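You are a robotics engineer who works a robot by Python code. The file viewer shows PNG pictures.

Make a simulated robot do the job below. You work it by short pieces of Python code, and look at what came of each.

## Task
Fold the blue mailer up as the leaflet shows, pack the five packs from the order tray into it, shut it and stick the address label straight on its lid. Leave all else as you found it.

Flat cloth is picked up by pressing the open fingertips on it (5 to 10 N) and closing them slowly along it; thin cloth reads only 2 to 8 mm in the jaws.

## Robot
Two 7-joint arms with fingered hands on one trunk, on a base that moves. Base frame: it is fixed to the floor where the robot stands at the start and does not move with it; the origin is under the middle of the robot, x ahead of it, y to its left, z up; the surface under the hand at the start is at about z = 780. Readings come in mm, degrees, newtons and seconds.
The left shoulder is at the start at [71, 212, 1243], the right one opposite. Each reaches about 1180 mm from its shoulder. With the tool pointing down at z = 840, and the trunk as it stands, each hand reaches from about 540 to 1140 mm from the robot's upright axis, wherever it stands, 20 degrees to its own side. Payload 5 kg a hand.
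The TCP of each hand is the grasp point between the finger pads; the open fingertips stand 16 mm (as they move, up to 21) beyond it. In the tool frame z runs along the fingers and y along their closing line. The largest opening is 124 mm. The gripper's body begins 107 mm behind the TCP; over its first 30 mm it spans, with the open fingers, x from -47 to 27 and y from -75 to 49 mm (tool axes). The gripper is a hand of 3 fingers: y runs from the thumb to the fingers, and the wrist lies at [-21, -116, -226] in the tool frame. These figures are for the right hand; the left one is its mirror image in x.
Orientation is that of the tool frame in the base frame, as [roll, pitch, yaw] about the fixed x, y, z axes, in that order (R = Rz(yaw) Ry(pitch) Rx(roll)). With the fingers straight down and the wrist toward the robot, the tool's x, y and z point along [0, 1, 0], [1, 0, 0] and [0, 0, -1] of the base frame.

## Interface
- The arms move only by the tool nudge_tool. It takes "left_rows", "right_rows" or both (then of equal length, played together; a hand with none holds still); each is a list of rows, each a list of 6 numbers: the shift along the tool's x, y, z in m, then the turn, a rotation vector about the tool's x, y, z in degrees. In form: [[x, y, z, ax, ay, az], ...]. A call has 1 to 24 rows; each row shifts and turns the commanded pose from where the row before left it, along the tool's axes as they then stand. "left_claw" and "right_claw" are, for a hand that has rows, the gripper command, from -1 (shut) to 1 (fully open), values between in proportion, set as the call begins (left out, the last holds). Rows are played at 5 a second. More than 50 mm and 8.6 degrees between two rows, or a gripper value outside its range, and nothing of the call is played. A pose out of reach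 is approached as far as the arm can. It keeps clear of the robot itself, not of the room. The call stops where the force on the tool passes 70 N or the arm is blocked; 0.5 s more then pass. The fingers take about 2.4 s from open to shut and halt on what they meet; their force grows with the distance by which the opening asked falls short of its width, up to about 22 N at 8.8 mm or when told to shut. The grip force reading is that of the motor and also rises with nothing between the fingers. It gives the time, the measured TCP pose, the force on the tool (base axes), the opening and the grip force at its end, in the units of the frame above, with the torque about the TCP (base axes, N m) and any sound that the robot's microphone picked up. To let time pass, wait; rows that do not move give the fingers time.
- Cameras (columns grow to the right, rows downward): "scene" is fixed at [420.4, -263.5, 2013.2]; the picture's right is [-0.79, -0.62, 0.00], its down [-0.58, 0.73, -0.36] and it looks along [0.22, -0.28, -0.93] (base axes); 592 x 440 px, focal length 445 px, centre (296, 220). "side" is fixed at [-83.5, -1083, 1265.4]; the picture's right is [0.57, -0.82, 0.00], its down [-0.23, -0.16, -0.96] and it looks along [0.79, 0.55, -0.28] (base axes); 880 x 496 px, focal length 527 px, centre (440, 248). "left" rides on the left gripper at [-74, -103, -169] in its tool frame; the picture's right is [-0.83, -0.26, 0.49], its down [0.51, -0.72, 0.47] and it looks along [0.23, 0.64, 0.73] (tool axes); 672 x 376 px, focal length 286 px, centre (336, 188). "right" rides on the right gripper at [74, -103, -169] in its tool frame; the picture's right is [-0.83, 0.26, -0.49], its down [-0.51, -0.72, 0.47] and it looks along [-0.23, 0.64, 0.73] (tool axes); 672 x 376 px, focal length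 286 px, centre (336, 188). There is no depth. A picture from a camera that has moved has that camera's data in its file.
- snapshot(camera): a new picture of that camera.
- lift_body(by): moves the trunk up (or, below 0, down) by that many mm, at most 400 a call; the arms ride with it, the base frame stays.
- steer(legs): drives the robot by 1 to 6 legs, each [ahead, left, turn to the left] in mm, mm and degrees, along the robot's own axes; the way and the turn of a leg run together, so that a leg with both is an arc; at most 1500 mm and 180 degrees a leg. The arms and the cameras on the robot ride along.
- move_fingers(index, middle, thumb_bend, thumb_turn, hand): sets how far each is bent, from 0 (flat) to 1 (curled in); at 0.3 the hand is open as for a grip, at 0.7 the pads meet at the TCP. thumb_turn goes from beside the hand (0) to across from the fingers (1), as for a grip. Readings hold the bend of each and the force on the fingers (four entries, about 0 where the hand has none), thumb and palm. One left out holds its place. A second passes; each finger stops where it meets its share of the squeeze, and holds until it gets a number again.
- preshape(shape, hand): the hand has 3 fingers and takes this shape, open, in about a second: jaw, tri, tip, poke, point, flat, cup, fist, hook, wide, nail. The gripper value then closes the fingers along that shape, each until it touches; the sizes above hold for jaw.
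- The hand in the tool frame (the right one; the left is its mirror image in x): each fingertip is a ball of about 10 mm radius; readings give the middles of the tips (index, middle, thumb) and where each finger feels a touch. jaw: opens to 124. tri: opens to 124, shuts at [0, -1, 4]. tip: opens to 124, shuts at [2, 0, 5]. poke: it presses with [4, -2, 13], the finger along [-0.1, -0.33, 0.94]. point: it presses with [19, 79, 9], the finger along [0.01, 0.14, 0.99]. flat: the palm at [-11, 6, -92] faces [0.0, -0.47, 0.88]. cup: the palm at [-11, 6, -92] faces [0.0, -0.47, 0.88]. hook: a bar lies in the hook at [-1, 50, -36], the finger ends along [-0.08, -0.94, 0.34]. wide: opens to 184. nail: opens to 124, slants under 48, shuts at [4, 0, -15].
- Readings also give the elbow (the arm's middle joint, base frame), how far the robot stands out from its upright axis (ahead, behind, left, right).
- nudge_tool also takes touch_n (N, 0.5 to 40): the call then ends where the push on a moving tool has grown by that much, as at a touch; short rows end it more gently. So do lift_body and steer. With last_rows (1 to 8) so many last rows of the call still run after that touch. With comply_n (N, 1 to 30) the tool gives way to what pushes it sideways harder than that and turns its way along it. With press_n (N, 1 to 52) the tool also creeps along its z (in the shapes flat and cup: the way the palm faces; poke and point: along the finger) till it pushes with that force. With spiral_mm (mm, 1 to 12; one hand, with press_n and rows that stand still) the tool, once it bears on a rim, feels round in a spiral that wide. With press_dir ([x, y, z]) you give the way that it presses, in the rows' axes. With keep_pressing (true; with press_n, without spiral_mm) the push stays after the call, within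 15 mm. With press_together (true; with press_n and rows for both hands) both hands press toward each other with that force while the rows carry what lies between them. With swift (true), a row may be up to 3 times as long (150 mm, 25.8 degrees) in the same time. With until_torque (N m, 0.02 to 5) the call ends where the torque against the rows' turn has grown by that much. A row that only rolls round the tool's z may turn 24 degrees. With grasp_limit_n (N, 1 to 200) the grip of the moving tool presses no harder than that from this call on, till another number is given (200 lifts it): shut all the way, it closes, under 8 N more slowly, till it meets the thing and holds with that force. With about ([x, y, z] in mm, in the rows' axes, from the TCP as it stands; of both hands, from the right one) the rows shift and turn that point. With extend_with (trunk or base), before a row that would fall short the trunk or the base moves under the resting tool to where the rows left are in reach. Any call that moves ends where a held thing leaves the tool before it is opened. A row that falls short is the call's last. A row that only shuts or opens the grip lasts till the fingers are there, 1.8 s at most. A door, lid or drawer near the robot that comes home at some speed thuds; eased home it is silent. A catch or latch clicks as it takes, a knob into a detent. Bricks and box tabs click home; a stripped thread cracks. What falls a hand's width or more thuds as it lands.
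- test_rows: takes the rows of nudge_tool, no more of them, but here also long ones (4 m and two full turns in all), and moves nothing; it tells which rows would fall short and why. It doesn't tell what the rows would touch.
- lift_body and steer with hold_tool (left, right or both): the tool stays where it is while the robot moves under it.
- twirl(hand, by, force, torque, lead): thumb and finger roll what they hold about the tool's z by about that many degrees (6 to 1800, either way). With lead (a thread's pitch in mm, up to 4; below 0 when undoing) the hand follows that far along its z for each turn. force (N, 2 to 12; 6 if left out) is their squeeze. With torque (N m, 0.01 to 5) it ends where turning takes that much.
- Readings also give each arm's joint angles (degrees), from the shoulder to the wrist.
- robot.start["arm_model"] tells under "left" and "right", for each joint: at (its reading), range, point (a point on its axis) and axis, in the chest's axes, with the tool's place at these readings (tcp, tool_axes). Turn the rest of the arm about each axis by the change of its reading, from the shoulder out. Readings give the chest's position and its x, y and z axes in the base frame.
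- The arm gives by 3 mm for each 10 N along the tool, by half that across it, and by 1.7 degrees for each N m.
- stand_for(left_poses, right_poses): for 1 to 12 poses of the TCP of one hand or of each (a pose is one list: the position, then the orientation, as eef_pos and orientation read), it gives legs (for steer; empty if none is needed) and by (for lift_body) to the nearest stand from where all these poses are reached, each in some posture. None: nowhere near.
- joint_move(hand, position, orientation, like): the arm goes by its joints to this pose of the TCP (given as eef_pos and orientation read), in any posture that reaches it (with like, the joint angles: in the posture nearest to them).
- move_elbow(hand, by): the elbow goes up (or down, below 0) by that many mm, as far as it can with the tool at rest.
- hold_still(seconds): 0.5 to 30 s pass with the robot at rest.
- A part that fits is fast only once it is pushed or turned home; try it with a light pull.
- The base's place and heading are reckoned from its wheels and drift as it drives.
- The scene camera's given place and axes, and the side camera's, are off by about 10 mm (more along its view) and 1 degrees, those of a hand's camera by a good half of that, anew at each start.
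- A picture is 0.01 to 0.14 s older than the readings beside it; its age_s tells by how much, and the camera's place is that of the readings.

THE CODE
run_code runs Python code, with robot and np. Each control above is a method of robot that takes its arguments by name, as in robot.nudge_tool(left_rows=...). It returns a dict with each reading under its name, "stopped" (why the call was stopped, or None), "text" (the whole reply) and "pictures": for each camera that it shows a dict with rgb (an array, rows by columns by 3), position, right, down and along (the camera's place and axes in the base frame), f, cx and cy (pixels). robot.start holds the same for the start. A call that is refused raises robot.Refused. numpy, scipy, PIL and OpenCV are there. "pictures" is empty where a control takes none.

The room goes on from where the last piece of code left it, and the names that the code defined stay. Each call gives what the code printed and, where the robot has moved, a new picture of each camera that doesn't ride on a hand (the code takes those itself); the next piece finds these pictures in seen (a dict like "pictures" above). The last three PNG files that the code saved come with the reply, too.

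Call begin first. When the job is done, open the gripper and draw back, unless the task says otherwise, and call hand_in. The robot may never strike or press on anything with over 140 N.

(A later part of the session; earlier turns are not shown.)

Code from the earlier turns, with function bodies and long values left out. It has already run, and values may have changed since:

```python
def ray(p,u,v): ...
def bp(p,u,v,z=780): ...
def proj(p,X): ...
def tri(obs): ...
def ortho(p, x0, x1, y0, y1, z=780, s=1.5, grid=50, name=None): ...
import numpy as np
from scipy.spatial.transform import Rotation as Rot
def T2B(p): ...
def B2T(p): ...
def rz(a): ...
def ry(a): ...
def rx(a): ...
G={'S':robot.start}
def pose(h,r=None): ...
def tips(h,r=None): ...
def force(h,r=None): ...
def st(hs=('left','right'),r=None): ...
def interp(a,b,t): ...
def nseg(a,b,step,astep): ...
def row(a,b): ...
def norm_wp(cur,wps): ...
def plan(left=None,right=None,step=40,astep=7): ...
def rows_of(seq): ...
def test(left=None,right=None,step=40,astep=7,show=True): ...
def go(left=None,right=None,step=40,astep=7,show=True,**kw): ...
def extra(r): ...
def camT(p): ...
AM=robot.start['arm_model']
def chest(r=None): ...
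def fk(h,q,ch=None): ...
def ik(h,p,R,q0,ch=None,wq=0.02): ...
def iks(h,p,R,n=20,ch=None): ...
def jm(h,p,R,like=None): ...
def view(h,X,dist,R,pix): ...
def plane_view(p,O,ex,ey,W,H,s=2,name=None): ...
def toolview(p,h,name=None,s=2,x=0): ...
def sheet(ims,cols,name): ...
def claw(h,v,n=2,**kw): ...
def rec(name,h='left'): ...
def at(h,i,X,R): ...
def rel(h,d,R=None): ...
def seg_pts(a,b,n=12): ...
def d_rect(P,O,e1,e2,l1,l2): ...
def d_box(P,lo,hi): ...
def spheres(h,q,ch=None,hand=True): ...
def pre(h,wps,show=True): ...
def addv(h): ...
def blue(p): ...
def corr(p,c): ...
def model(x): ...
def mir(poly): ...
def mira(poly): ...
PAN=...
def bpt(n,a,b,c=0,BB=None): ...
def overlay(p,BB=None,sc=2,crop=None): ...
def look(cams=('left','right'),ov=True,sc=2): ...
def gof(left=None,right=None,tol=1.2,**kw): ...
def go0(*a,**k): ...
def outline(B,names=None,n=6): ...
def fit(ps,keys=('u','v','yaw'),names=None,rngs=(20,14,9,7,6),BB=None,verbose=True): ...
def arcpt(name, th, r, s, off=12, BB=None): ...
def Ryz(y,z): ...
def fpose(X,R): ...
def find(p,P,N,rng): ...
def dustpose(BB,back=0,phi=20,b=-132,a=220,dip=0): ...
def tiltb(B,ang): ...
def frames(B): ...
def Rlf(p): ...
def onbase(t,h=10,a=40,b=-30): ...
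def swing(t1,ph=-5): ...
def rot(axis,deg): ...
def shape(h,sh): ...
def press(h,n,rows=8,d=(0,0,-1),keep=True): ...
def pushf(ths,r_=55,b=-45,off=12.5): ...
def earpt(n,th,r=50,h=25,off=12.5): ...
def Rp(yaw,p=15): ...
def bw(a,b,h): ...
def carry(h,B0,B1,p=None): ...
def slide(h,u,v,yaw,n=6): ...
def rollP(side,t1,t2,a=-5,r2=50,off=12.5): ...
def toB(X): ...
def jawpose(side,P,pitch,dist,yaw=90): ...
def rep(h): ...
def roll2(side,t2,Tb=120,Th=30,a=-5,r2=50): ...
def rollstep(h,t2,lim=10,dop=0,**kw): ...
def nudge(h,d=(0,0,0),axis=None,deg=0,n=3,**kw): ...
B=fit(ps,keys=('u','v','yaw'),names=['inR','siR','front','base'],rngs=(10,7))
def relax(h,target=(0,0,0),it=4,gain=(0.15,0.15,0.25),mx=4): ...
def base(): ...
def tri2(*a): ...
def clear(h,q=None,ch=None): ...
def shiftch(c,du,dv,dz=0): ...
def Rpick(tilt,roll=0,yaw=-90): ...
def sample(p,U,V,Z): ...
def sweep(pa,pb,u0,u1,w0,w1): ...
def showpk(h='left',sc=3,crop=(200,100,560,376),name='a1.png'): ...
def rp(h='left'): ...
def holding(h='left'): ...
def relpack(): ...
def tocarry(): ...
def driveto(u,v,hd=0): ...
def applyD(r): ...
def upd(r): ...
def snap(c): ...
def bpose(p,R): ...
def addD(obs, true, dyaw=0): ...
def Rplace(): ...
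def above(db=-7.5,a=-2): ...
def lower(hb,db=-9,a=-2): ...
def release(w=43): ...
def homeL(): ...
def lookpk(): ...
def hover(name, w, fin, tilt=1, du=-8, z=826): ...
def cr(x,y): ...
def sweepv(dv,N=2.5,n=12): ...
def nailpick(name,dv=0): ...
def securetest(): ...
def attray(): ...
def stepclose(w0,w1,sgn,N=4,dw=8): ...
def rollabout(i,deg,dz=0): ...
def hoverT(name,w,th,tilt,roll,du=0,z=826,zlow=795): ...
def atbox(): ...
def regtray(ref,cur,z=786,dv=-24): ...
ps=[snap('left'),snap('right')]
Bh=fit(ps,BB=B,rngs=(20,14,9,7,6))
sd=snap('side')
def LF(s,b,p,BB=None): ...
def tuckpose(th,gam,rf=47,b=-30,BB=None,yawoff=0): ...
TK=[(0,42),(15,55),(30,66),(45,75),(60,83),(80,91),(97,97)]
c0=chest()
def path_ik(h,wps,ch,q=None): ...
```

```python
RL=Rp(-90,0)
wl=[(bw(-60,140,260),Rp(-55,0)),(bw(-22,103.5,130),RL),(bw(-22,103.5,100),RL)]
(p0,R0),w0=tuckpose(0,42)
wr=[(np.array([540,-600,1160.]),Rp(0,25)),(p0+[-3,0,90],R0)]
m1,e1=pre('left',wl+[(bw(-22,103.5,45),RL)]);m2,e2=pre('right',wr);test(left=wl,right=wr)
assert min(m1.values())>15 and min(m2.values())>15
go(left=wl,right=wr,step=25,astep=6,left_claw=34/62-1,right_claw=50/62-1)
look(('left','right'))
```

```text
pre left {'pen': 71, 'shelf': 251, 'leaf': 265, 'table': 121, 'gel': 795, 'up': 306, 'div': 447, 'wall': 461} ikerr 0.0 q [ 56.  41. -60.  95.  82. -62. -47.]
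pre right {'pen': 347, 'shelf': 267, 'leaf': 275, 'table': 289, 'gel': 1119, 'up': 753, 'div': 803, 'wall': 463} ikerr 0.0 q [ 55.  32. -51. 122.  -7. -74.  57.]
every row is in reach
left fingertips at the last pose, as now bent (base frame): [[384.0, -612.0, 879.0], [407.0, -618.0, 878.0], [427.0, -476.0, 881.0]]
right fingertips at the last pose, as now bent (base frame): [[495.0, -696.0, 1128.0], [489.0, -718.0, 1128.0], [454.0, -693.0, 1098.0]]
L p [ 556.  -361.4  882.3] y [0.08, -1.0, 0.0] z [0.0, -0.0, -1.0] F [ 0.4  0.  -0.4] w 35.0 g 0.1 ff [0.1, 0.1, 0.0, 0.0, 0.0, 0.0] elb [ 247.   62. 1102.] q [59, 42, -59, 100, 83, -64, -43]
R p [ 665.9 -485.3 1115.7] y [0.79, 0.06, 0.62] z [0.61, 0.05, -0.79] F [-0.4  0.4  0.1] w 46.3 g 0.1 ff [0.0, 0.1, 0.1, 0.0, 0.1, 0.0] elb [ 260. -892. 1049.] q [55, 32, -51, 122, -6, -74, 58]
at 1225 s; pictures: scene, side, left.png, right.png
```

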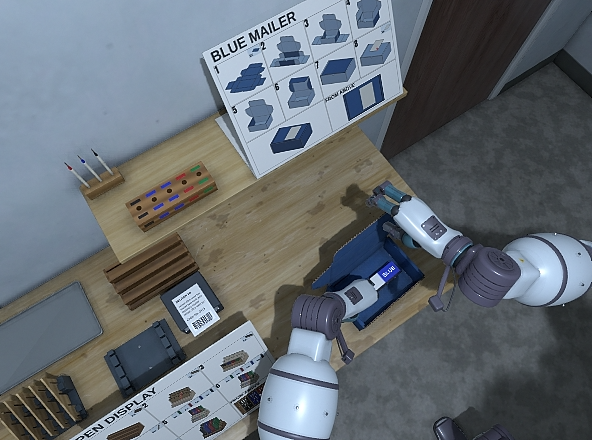

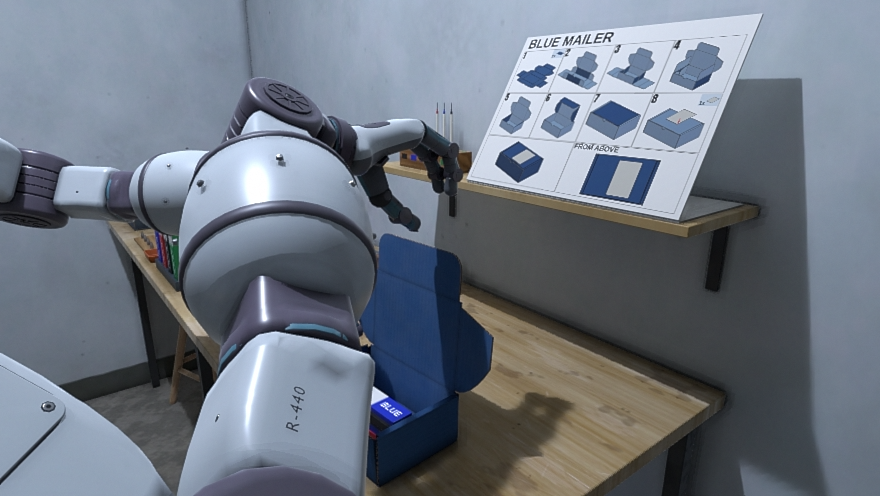

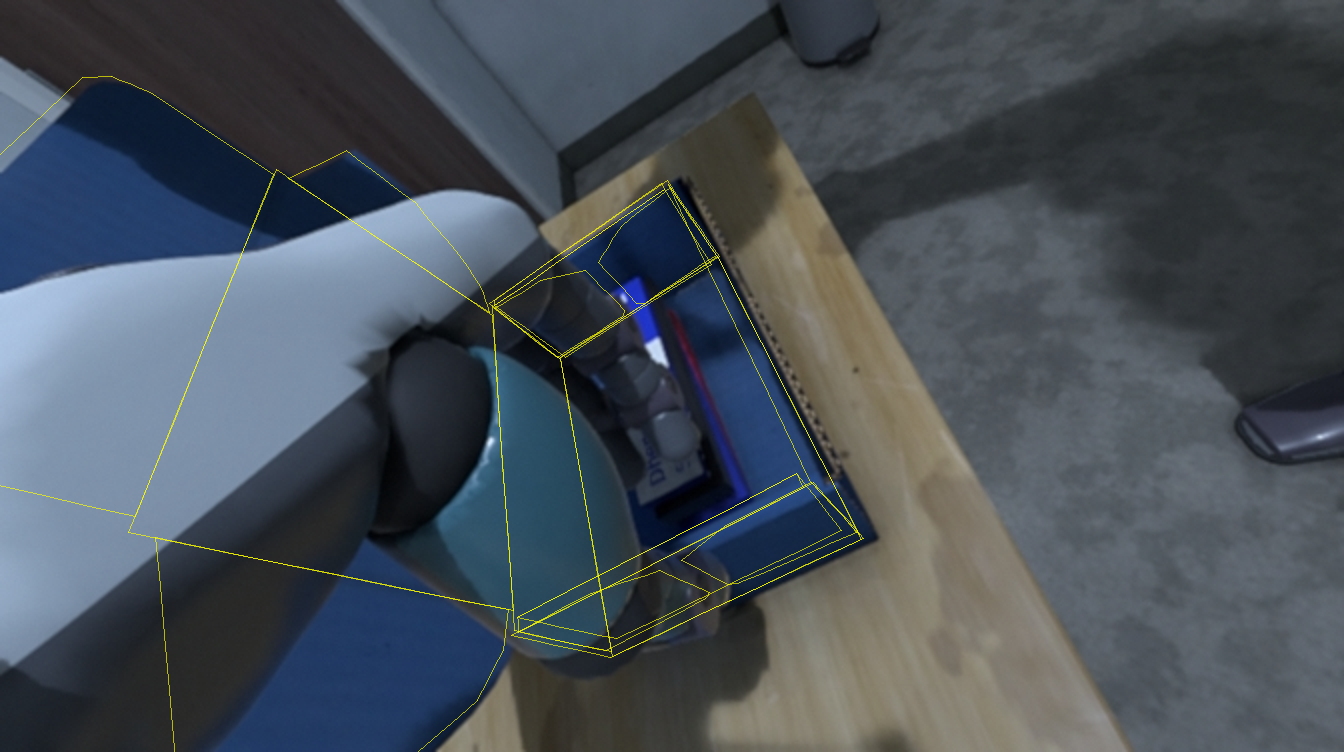

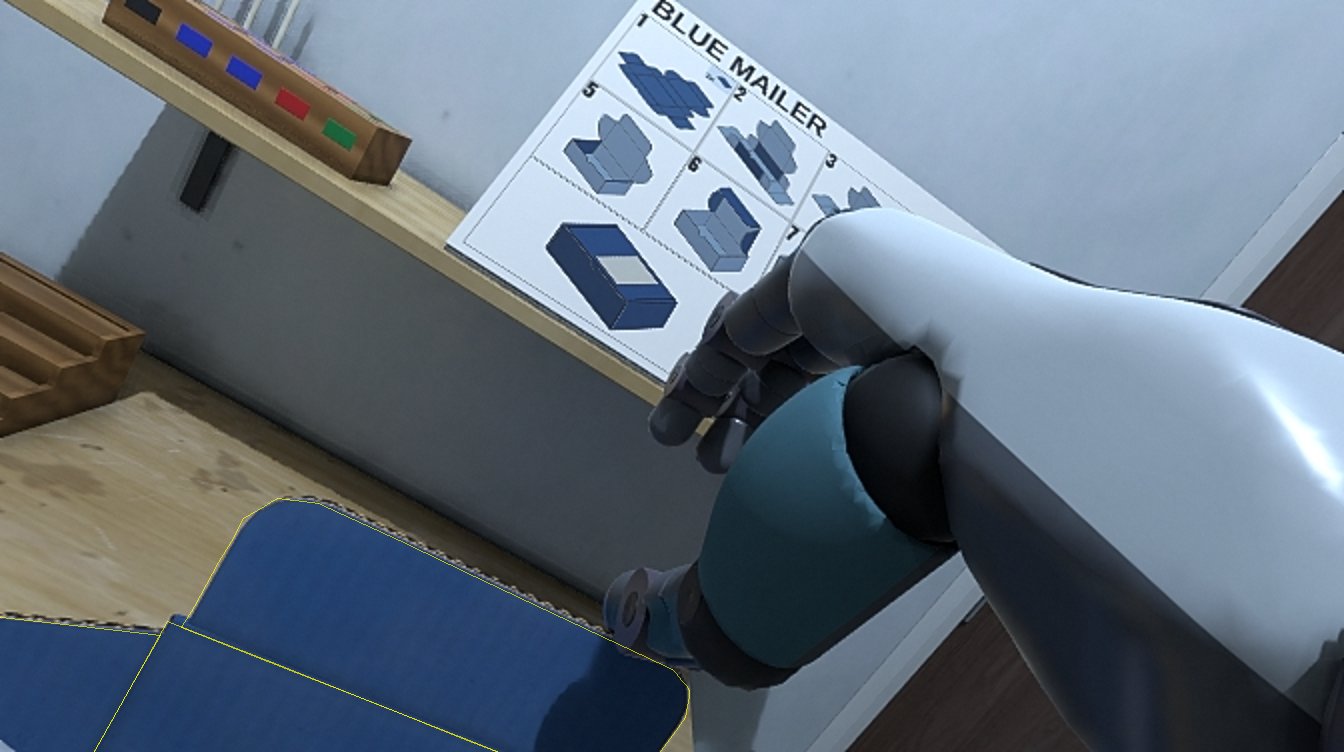

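```python
go(left=[(bw(-47,103.5,92),RL)],step=10,left_claw=22/62-1,show=False)
gof(left=[(bw(-47,103.5,63),RL)],step=4,show=False,touch_n=3);rp()
r=claw('left',-1,n=4,grasp_limit_n=12);extra(r);rp()
nudge('left',(0,0,-1.5),n=2);rp()
# right: down with the jaw 46 open, tips 12 mm off on either side
gof(right=[(p0+[0,0,45],R0),(p0,R0)],step=6,show=False,touch_n=3);rp('right')
def inlid(X,BB=None):
    R,t=frames(BB or B)['lid'];q=R.T@(np.array(X)-t);return (q-[139.3,0,0]).round(1)
print([inlid(t) for t in tips('right')],w0);look(('left','right'))
```

```text
left tips [[525.5, -382.4, 840.5], [549.9, -380.9, 841.3], [529.6, -339.8, 842.1]] F [ 0.6 -0.1 -0.2] ff [0.1, 0.1, 0.0, 0.0] w 22.8
left tips [[524.2, -373.1, 840.5], [546.9, -371.4, 840.4], [530.3, -347.6, 841.6]] F [-0.4  1.1  0.1] ff [7.4, 3.7, 11.3, 0.1] w 3.6
left tips [[524.2, -373.2, 840.3], [546.9, -371.4, 840.2], [530.2, -347.6, 841.3]] F [-0.1  0.6  3.2] ff [7.6, 3.6, 11.7, 0.0] w 3.9
right tips [[696.3, -473.6, 1044.4], [697.0, -496.5, 1043.9], [639.9, -485.0, 1000.9]] F [ 0.2 -0.2  0.4] ff [0.1, 0.0, 0.0, 0.1] w 46.3
[array([194.5, -20.2, -25.5]), array([193.8, -43.1, -24.5]), array([146.9, -27.1,  28.3])] 11.12236914574984
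at 1238 s; pictures: scene, side, left.png, right.png
```

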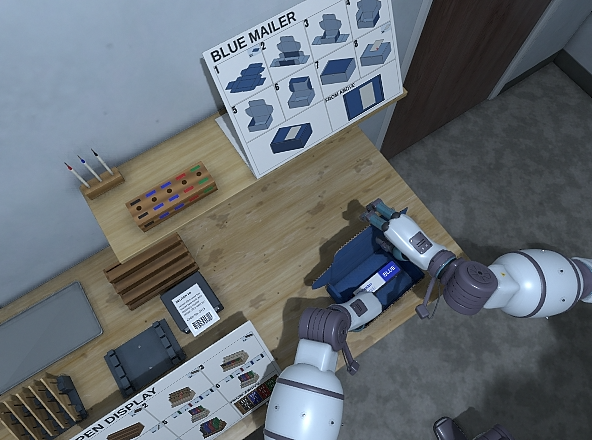

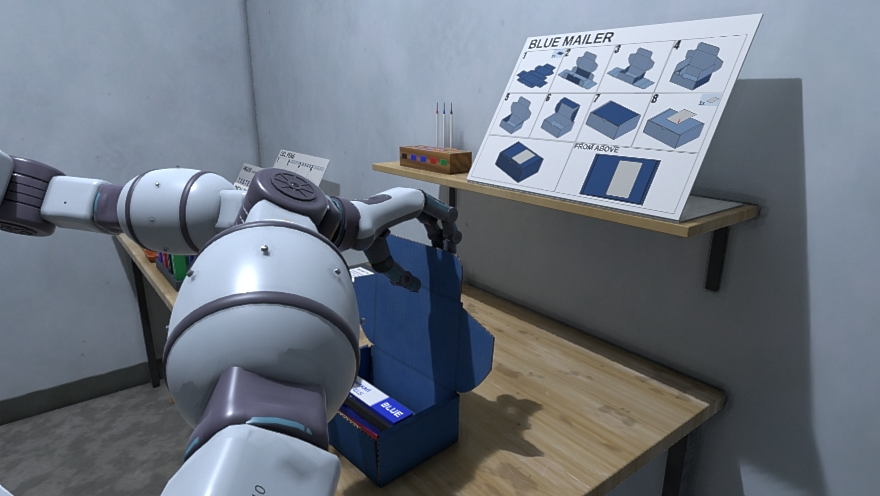

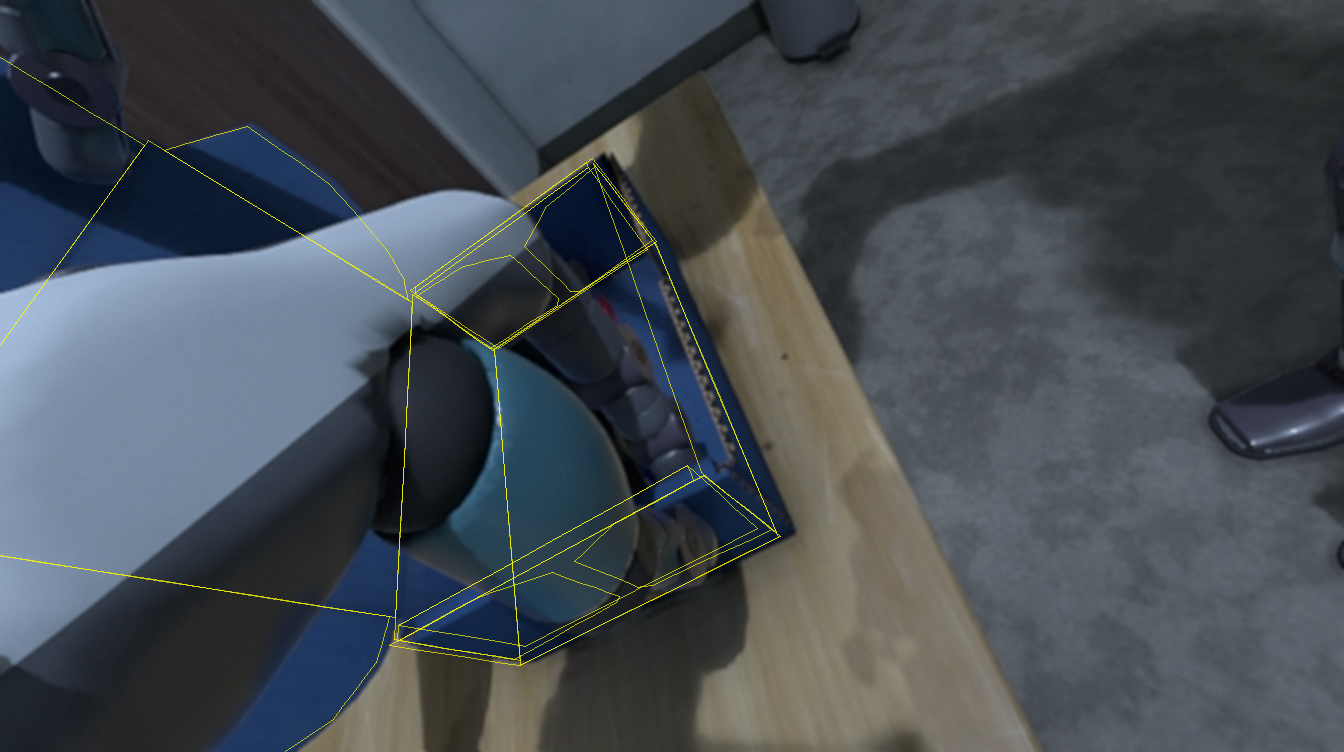

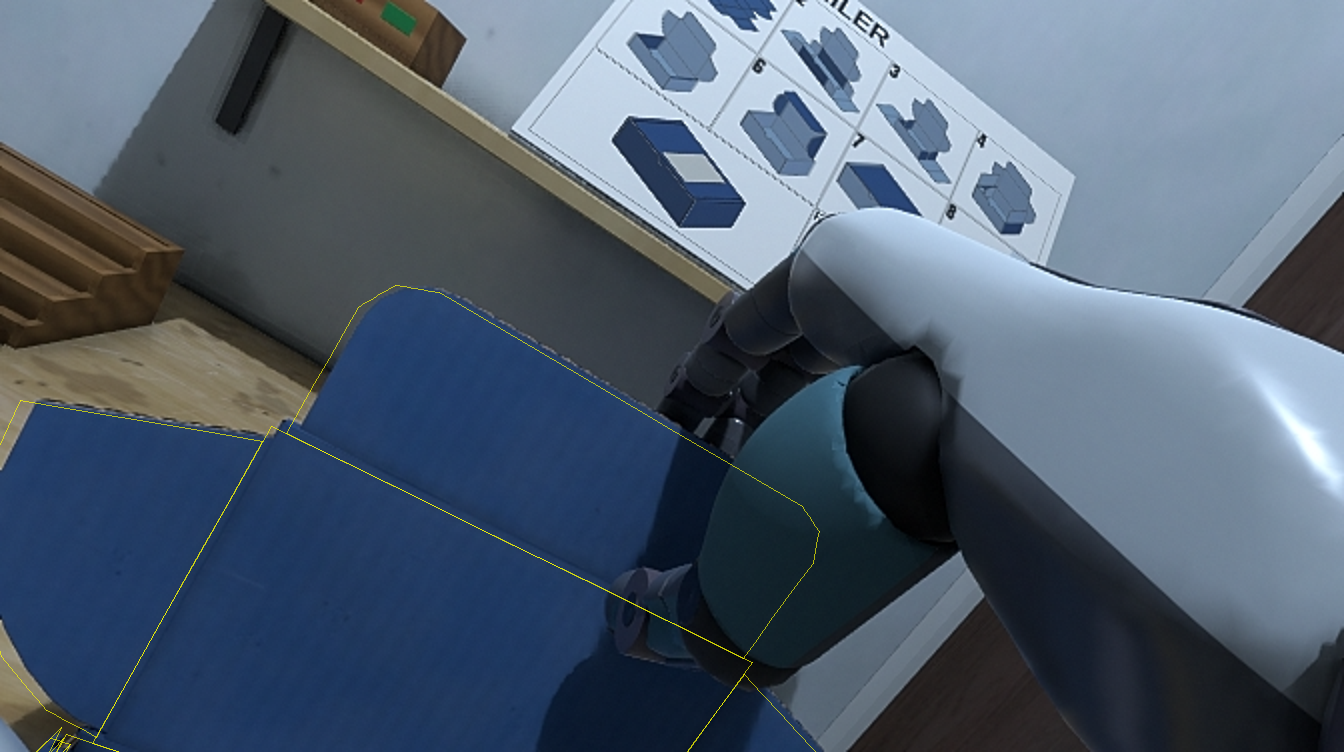

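```python
def rpl(h):
    r=upd(robot.hold_still(seconds=0.5));t=tips(h);Rb=frames(B)['base'][0]
    print(h,'F(lid)',inlid((t[0]+t[1])/2),'T',inlid(t[2]),'force',(Rb.T@force(h)).round(1),'ff',[r[h+'_finger forces'][i] for i in (0,1,4,5)],'w',r[h+'_width'],'| other',(Rb.T@force('left' if h=='right' else 'right')).round(1));extra(r)
def tstep(th,gam,dw=0,**kw):
    (p,R),w=tuckpose(th,gam,**kw)
    go(right=[(p,R)],right_claw=max(-1,(w+dw)/62-1),step=4,astep=2.5,show=False,grasp_limit_n=14);print(th,end=' ');rpl('right')
claw('right',13/62-1,n=4,grasp_limit_n=14);rpl('right')
for th,gam in ((15,57),(30,68),(45,77)): tstep(th,gam)
B['tuck']=45;look(('left','right'))
```

```text
right F(lid) [183.4 -30.9 -10.3] T [162.8 -27.5  14. ] force [0.2 0.1 0.7] ff [0.4, 0.1, 0.1, 0.0] w 14.3 | other [ 0.1 -0.2  2.2]
15 right F(lid) [183.  -31.3   2.4] T [158.6 -28.1  20.1] force [0.1 0.5 4.4] ff [4.0, 0.0, 3.0, 0.1] w 12.5 | other [ 1.9 -0.1  0.4]
30 right F(lid) [182.1 -31.6  13.8] T [155.5 -28.3  26. ] force [-0.9 -0.3  4.6] ff [7.4, 0.1, 6.0, 0.0] w 11.9 | other [ 1.  -0.   0.2]
45 right F(lid) [175.1 -30.6  24.8] T [150.4 -27.   30.6] force [-0.7 -0.6  3.6] ff [6.1, 0.9, 4.1, 0.0] w 9.5 | other [ 0.3 -0.1 -0.2]
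at 1246 s; pictures: scene, side, left.png, right.png
```

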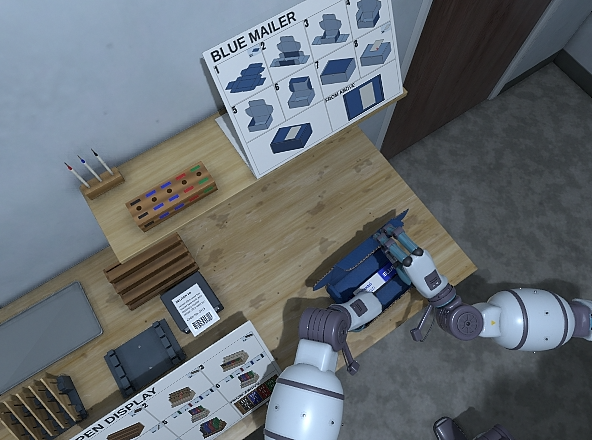

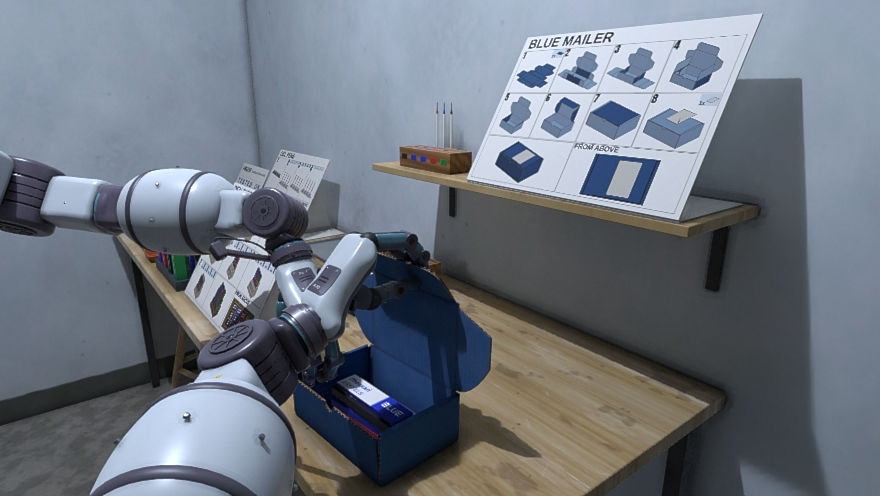

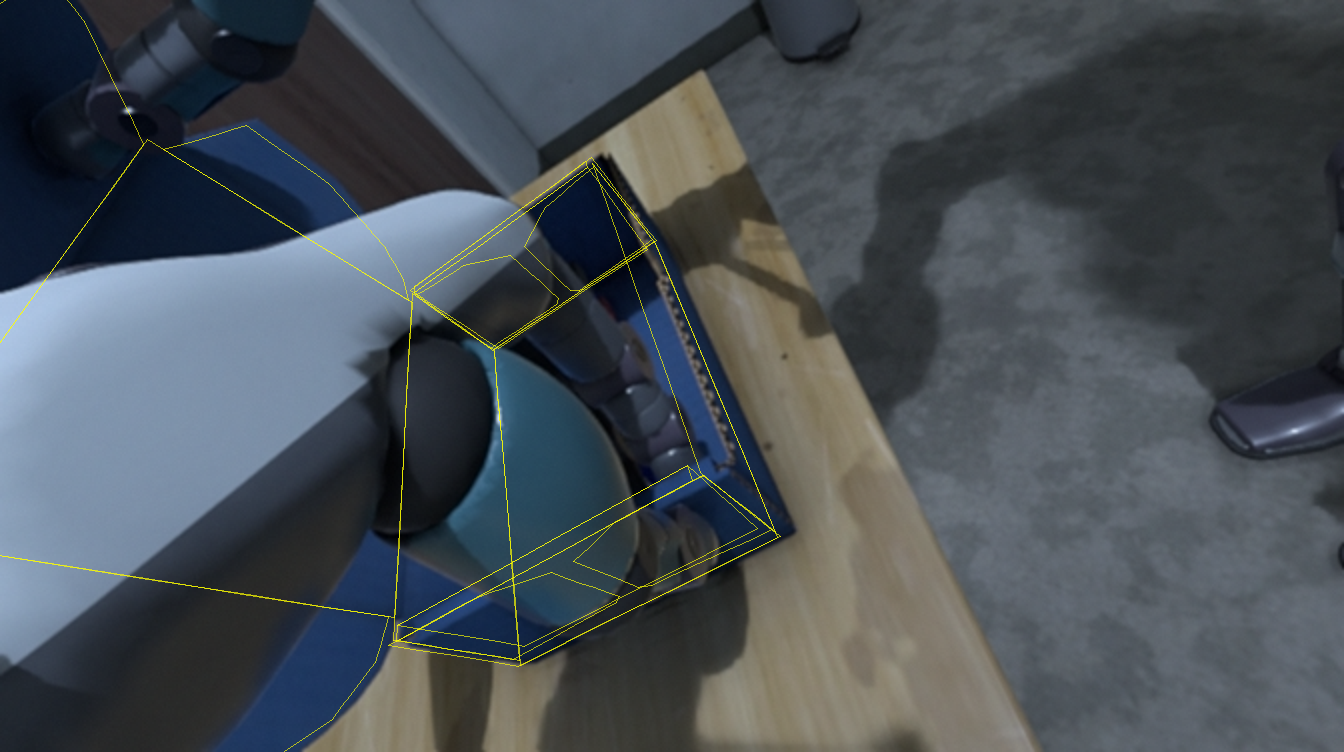

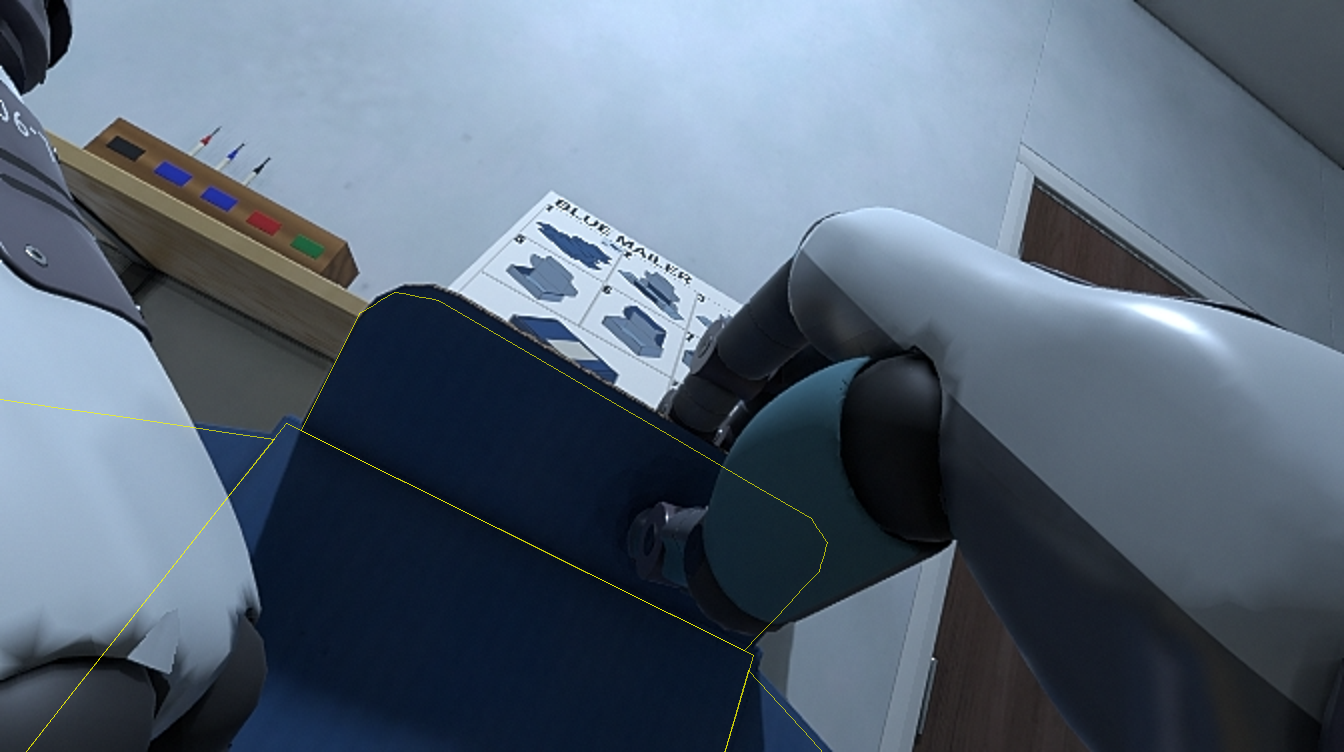

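```python
for th,gam in ((60,84),(75,90),(88,95),(97,98)): tstep(th,gam,dw=-1)
B['tuck']=97;look(('left','right'))
```

```text
60 right F(lid) [166.5 -30.3  36.9] T [144.9 -26.9  39.3] force [-1.6  0.4  3. ] ff [6.9, 2.4, 7.3, 0.0] w 8.7 | other [ 0.3 -0.5  0.9]
75 right F(lid) [158.8 -32.   42.7] T [138.4 -28.7  44.7] force [-1.3  0.6  5.8] ff [5.6, 3.5, 5.0, 0.1] w 6.1 | other [2.3 0.1 0.5]
88 right F(lid) [146.6 -30.2  48. ] T [128.8 -26.4  49. ] force [-0.6 -0.5  5.9] ff [7.2, 3.8, 5.7, 0.0] w 5.0 | other [ 1.7 -0.2 -0.2]
97 right F(lid) [138.9 -31.4  45.7] T [119.4 -28.4  45.6] force [-0.5  0.8  5.2] ff [7.6, 3.2, 6.1, 0.0] w 4.8 | other [-0.1 -0.5 -0.6]
at 1253 s; pictures: scene, side, left.png, right.png
```

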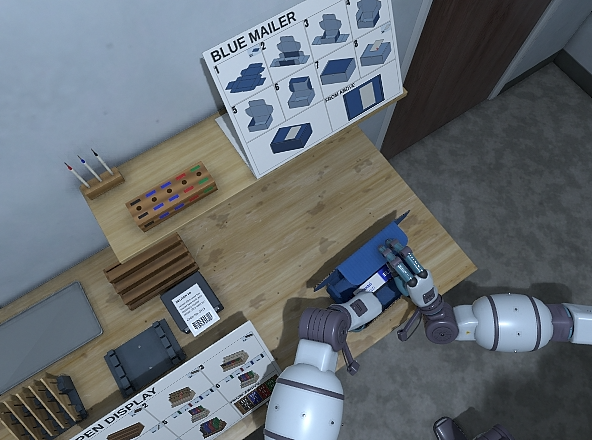

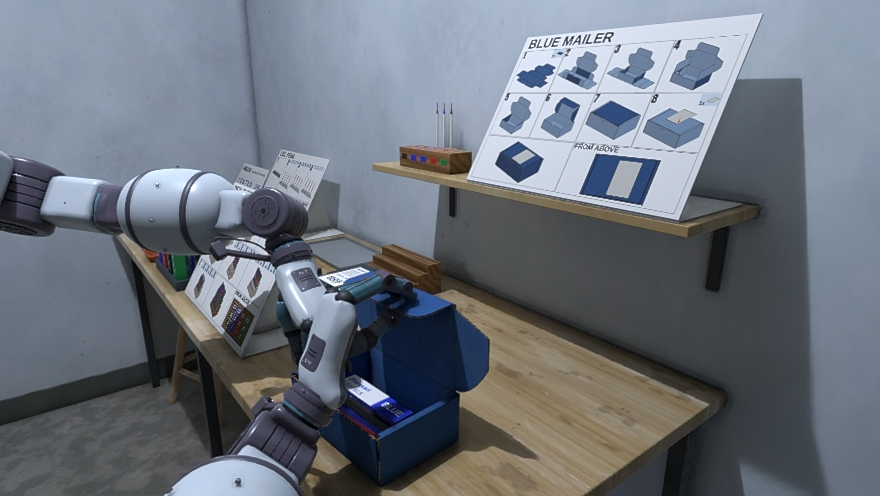

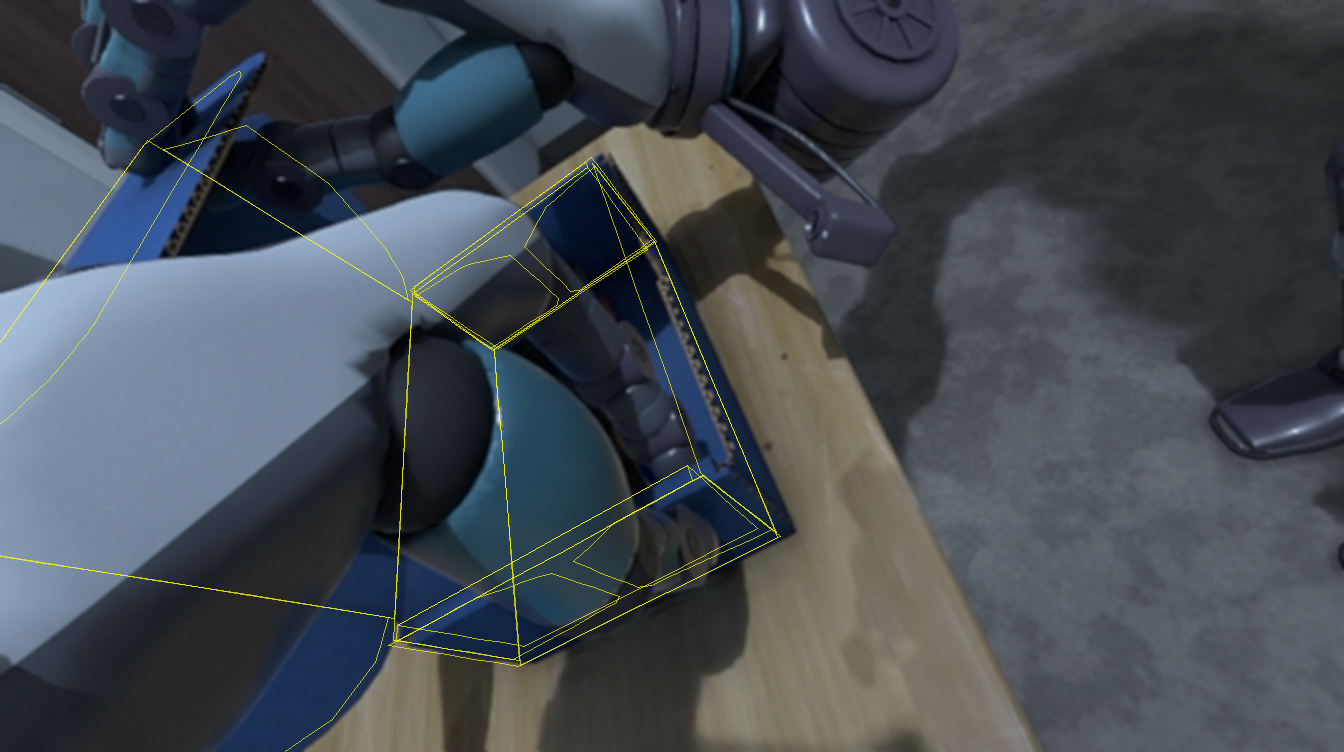

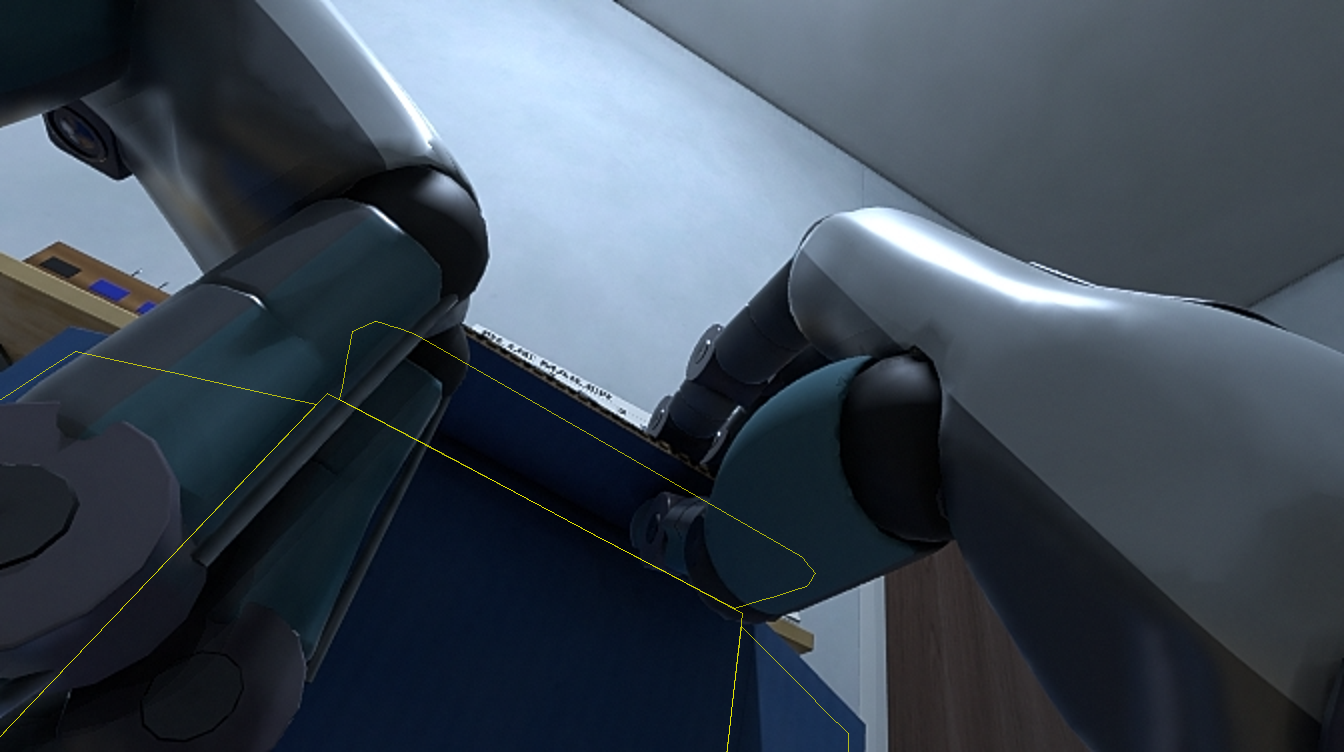

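```python
for s in (2,10,2,20,2):
    r=upd(robot.hold_still(seconds=s));print(s,force('right').round(2),r['right_finger forces'])
for th,gam in ((80,88),(65,75)): tstep(th,gam,dw=4)
claw('right',40/62-1,n=4,grasp_limit_n=200);rpl('right')
p,R=pose('right')
go(right=[(p-R[:,2]*55,R)],step=6,show=False)
B['tuck']=60;look(('left','right'))
```

```text
2 [-0.6  1.   4.9] [7.4, 3.9, 0.1, 0.1, 6.6, 0.1]
10 [-0.5  1.2  2.9] [6.8, 3.6, 0.0, 0.0, 6.7, 0.0]
2 [-0.1  1.1  4.2] [6.9, 3.7, 0.0, 0.0, 6.7, 0.0]
20 [-0.4  1.2  2.7] [8.3, 2.9, 0.0, 0.0, 8.1, 0.0]
2 [0.1 1.1 3.1] [8.3, 2.8, 0.0, 0.1, 8.0, 0.0]
80 right F(lid) [152.8 -31.1  43.1] T [131.7 -27.7  45.4] force [ 0.5 -0.7 -0.5] ff [1.1, 0.5, 1.7, 0.0] w 7.8 | other [-0.2 -0.5 -0.6]
65 right F(lid) [164.  -32.9  40.1] T [144.3 -29.1  45.7] force [ 0.5 -0.6 -2.5] ff [1.5, 0.5, 3.5, 0.1] w 7.0 | other [-1.5  1.9  3. ]
right F(lid) [181.5 -32.9  34.7] T [123.3 -29.3  51. ] force [0.2 0.5 0.2] ff [0.0, 0.0, 0.0, 0.0] w 38.1 | other [ 0.2 -0.3  1.6]
at 1297 s; pictures: scene, side, left.png, right.png
```

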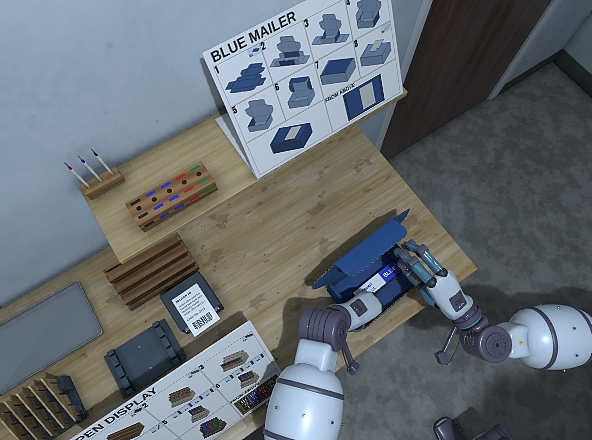

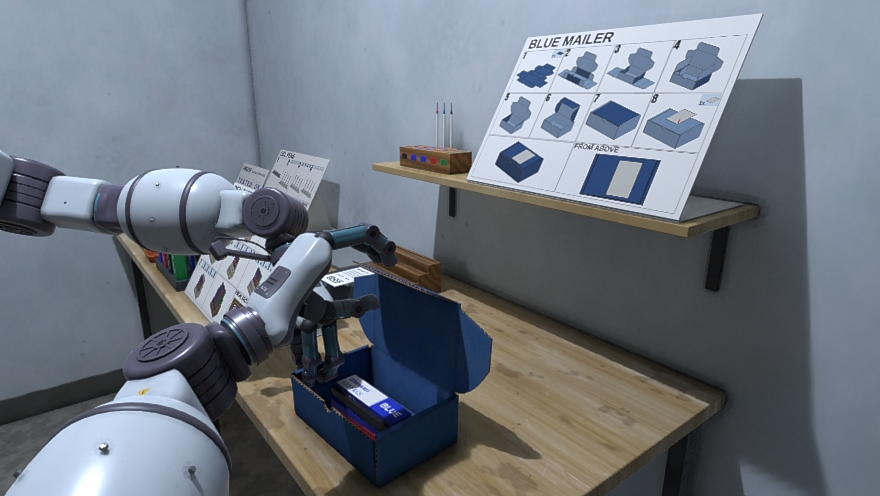

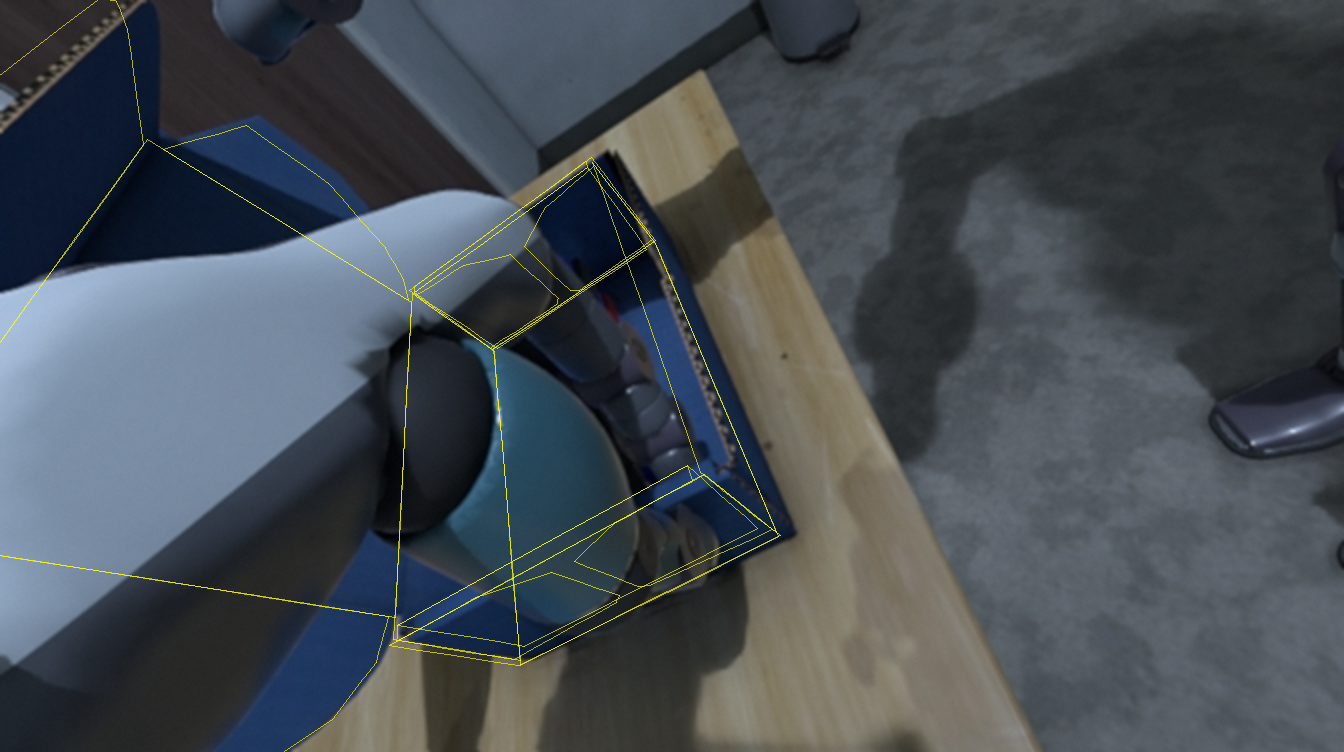

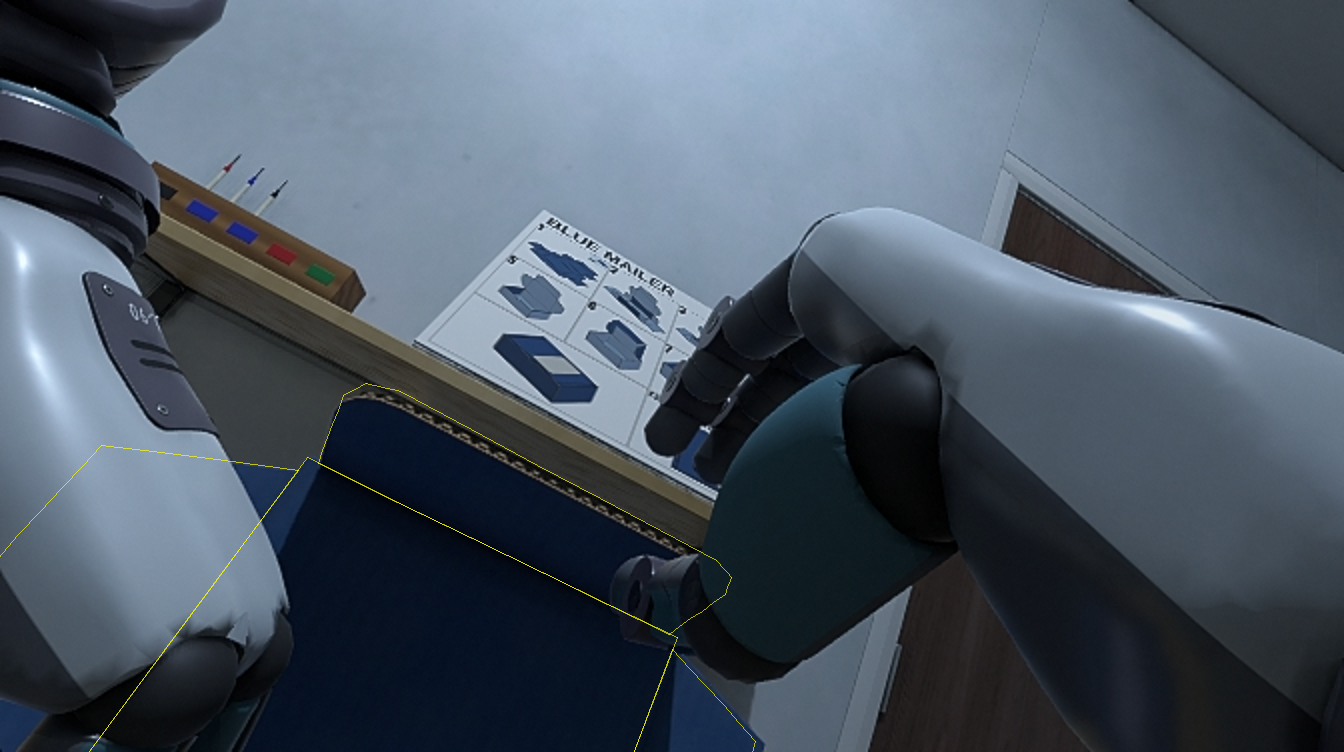

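```python
claw('left',22/62-1,n=3,grasp_limit_n=200)
p,R=pose('left');pr,Rr_=pose('right')
go(left=[(p+[0,0,50],R)],step=8,show=False)
wl=[(bw(-70,200,190),Rp(-60,10))];wr=[(pr+[-20,-60,20],Rr_),(bw(-70,-200,190),Rp(60,10))]
m1,e1=pre('left',wl);m2,e2=pre('right',wr);assert min(m1.values())>15 and min(m2.values())>15
go(left=wl,right=wr,step=20,astep=6,show=False)
ps=[snap('left'),snap('right')];G['wood']=False;B['tuck']=65
Bh=fit(ps,keys=('u','v','yaw','lid','tuck'),BB=B,rngs=(9,7,6))
for p,n in zip(ps,('left','right')): overlay(p,Bh,2).save(n+'.png')
def flappose(h,phi,tilt=None,beta=None,dip=48,r=37,s=94,BB=None):
    BB=dict(BB or B)
    if tilt is not None: BB['lid']=tilt
    Rl=frames(BB)['lid'][0];es,eb,ep=Rl.T;sg=1 if h=='left' else -1;eq=-sg*eb
    f=np.radians(phi);d=np.sin(f)*ep-np.cos(f)*eq;n=np.cos(f)*ep+np.sin(f)*eq
    if beta is None: beta=np.interp(phi,[0,30,55,97],[-10,-8,0,26])
    b=np.radians(beta);dl=np.radians(dip);z0=-np.cos(dl)*d-np.sin(dl)*es
    z=np.cos(b)*z0+np.sin(b)*n;y=-np.cos(b)*n+np.sin(b)*z0;R=Ryz(y,z)
    C=LF(s,sg*96.8,0,BB)+r*d
    return (C-R@[0,0,4.5],R)
SEQ=[(f,None) for f in (0,20,40,60,80,97)]+[(97,t) for t in (10,25,45)]
for h in('left','right'):
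    print(h)
    for o in path_ik(h,[flappose(h,f,t,BB=Bh) for f,t in SEQ],chest()): print('  ',o)
test(left=[flappose('left',f,t,BB=Bh) for f,t in SEQ],right=[flappose('right',f,t,BB=Bh) for f,t in SEQ])
```

```text
pre left {'pen': 117, 'shelf': 303, 'leaf': 322, 'table': 208, 'gel': 809, 'up': 313, 'div': 460, 'wall': 513} ikerr 0.0 q [ 48.  64. -48. 122.  73. -46.  -9.]
pre right {'pen': 376, 'shelf': 321, 'leaf': 331, 'table': 196, 'gel': 1158, 'up': 762, 'div': 829, 'wall': 531} ikerr 0.1 q [  99.   68. -107.  113.  108.  -28.  -38.]
  off target right 3.0 0.2
fit {'u': 579.4, 'v': -463.2, 'yaw': 4.0, 'lid': -4.8, 'tuck': 65.0} [151, 150] 0.29
left
   (0.0, 'pen', 81, [32, 36, -25, 109, 39, -53, 57])
   (0.0, 'pen', 102, [27, 26, -21, 116, 13, -67, 75])
   (0.0, 'pen', 131, [26, 17, -22, 119, -6, -80, 87])
   (0.0, 'pen', 155, [26, 10, -23, 118, -18, -92, 96])
   (0.0, 'pen', 171, [27, 3, -22, 117, -23, -99, 104])
   (0.0, 'pen', 185, [27, -3, -20, 115, -27, -101, 113])
   (0.0, 'table', 183, [17, 2, -25, 120, -34, -85, 124])
   (0.0, 'table', 142, [10, 6, -29, 118, -46, -68, 140])
   (0.0, 'table', 77, [-2, -4, -19, 108, -84, -37, 169])
right
   (0.0, 'shelf', 195, [112, 48, -136, 102, 161, 12, -10])
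   (38.4, 'table', 198, [115, 45, -144, 110, 161, 35, 3])
   (92.5, 'table', 178, [111, 45, -144, 114, 161, 51, 10])
   (141.3, 'table', 159, [108, 45, -144, 116, 161, 59, 20])
   (0.0, 'table', 210, [25, -2, -12, 117, 161, 92, -91])
   (0.0, 'table', 213, [25, -7, -11, 116, 156, 94, -82])
   (0.0, 'table', 183, [14, -4, -13, 121, 154, 75, -74])
   (0.0, 'table', 142, [4, -3, -13, 120, 146, 51, -63])
   (0.0, 'table', 76, [-4, -20, 1, 110, 131, 7, -55])
every row is in reach
left fingertips at the last pose, as now bent (base frame): [[412.0, -538.0, 901.0], [410.0, -539.0, 876.0], [386.0, -572.0, 897.0]]
right fingertips at the last pose, as now bent (base frame): [[355.0, -762.0, 899.0], [354.0, -761.0, 875.0], [347.0, -702.0, 896.0]]
at 1306 s; pictures: scene, side, left.png, right.png
```

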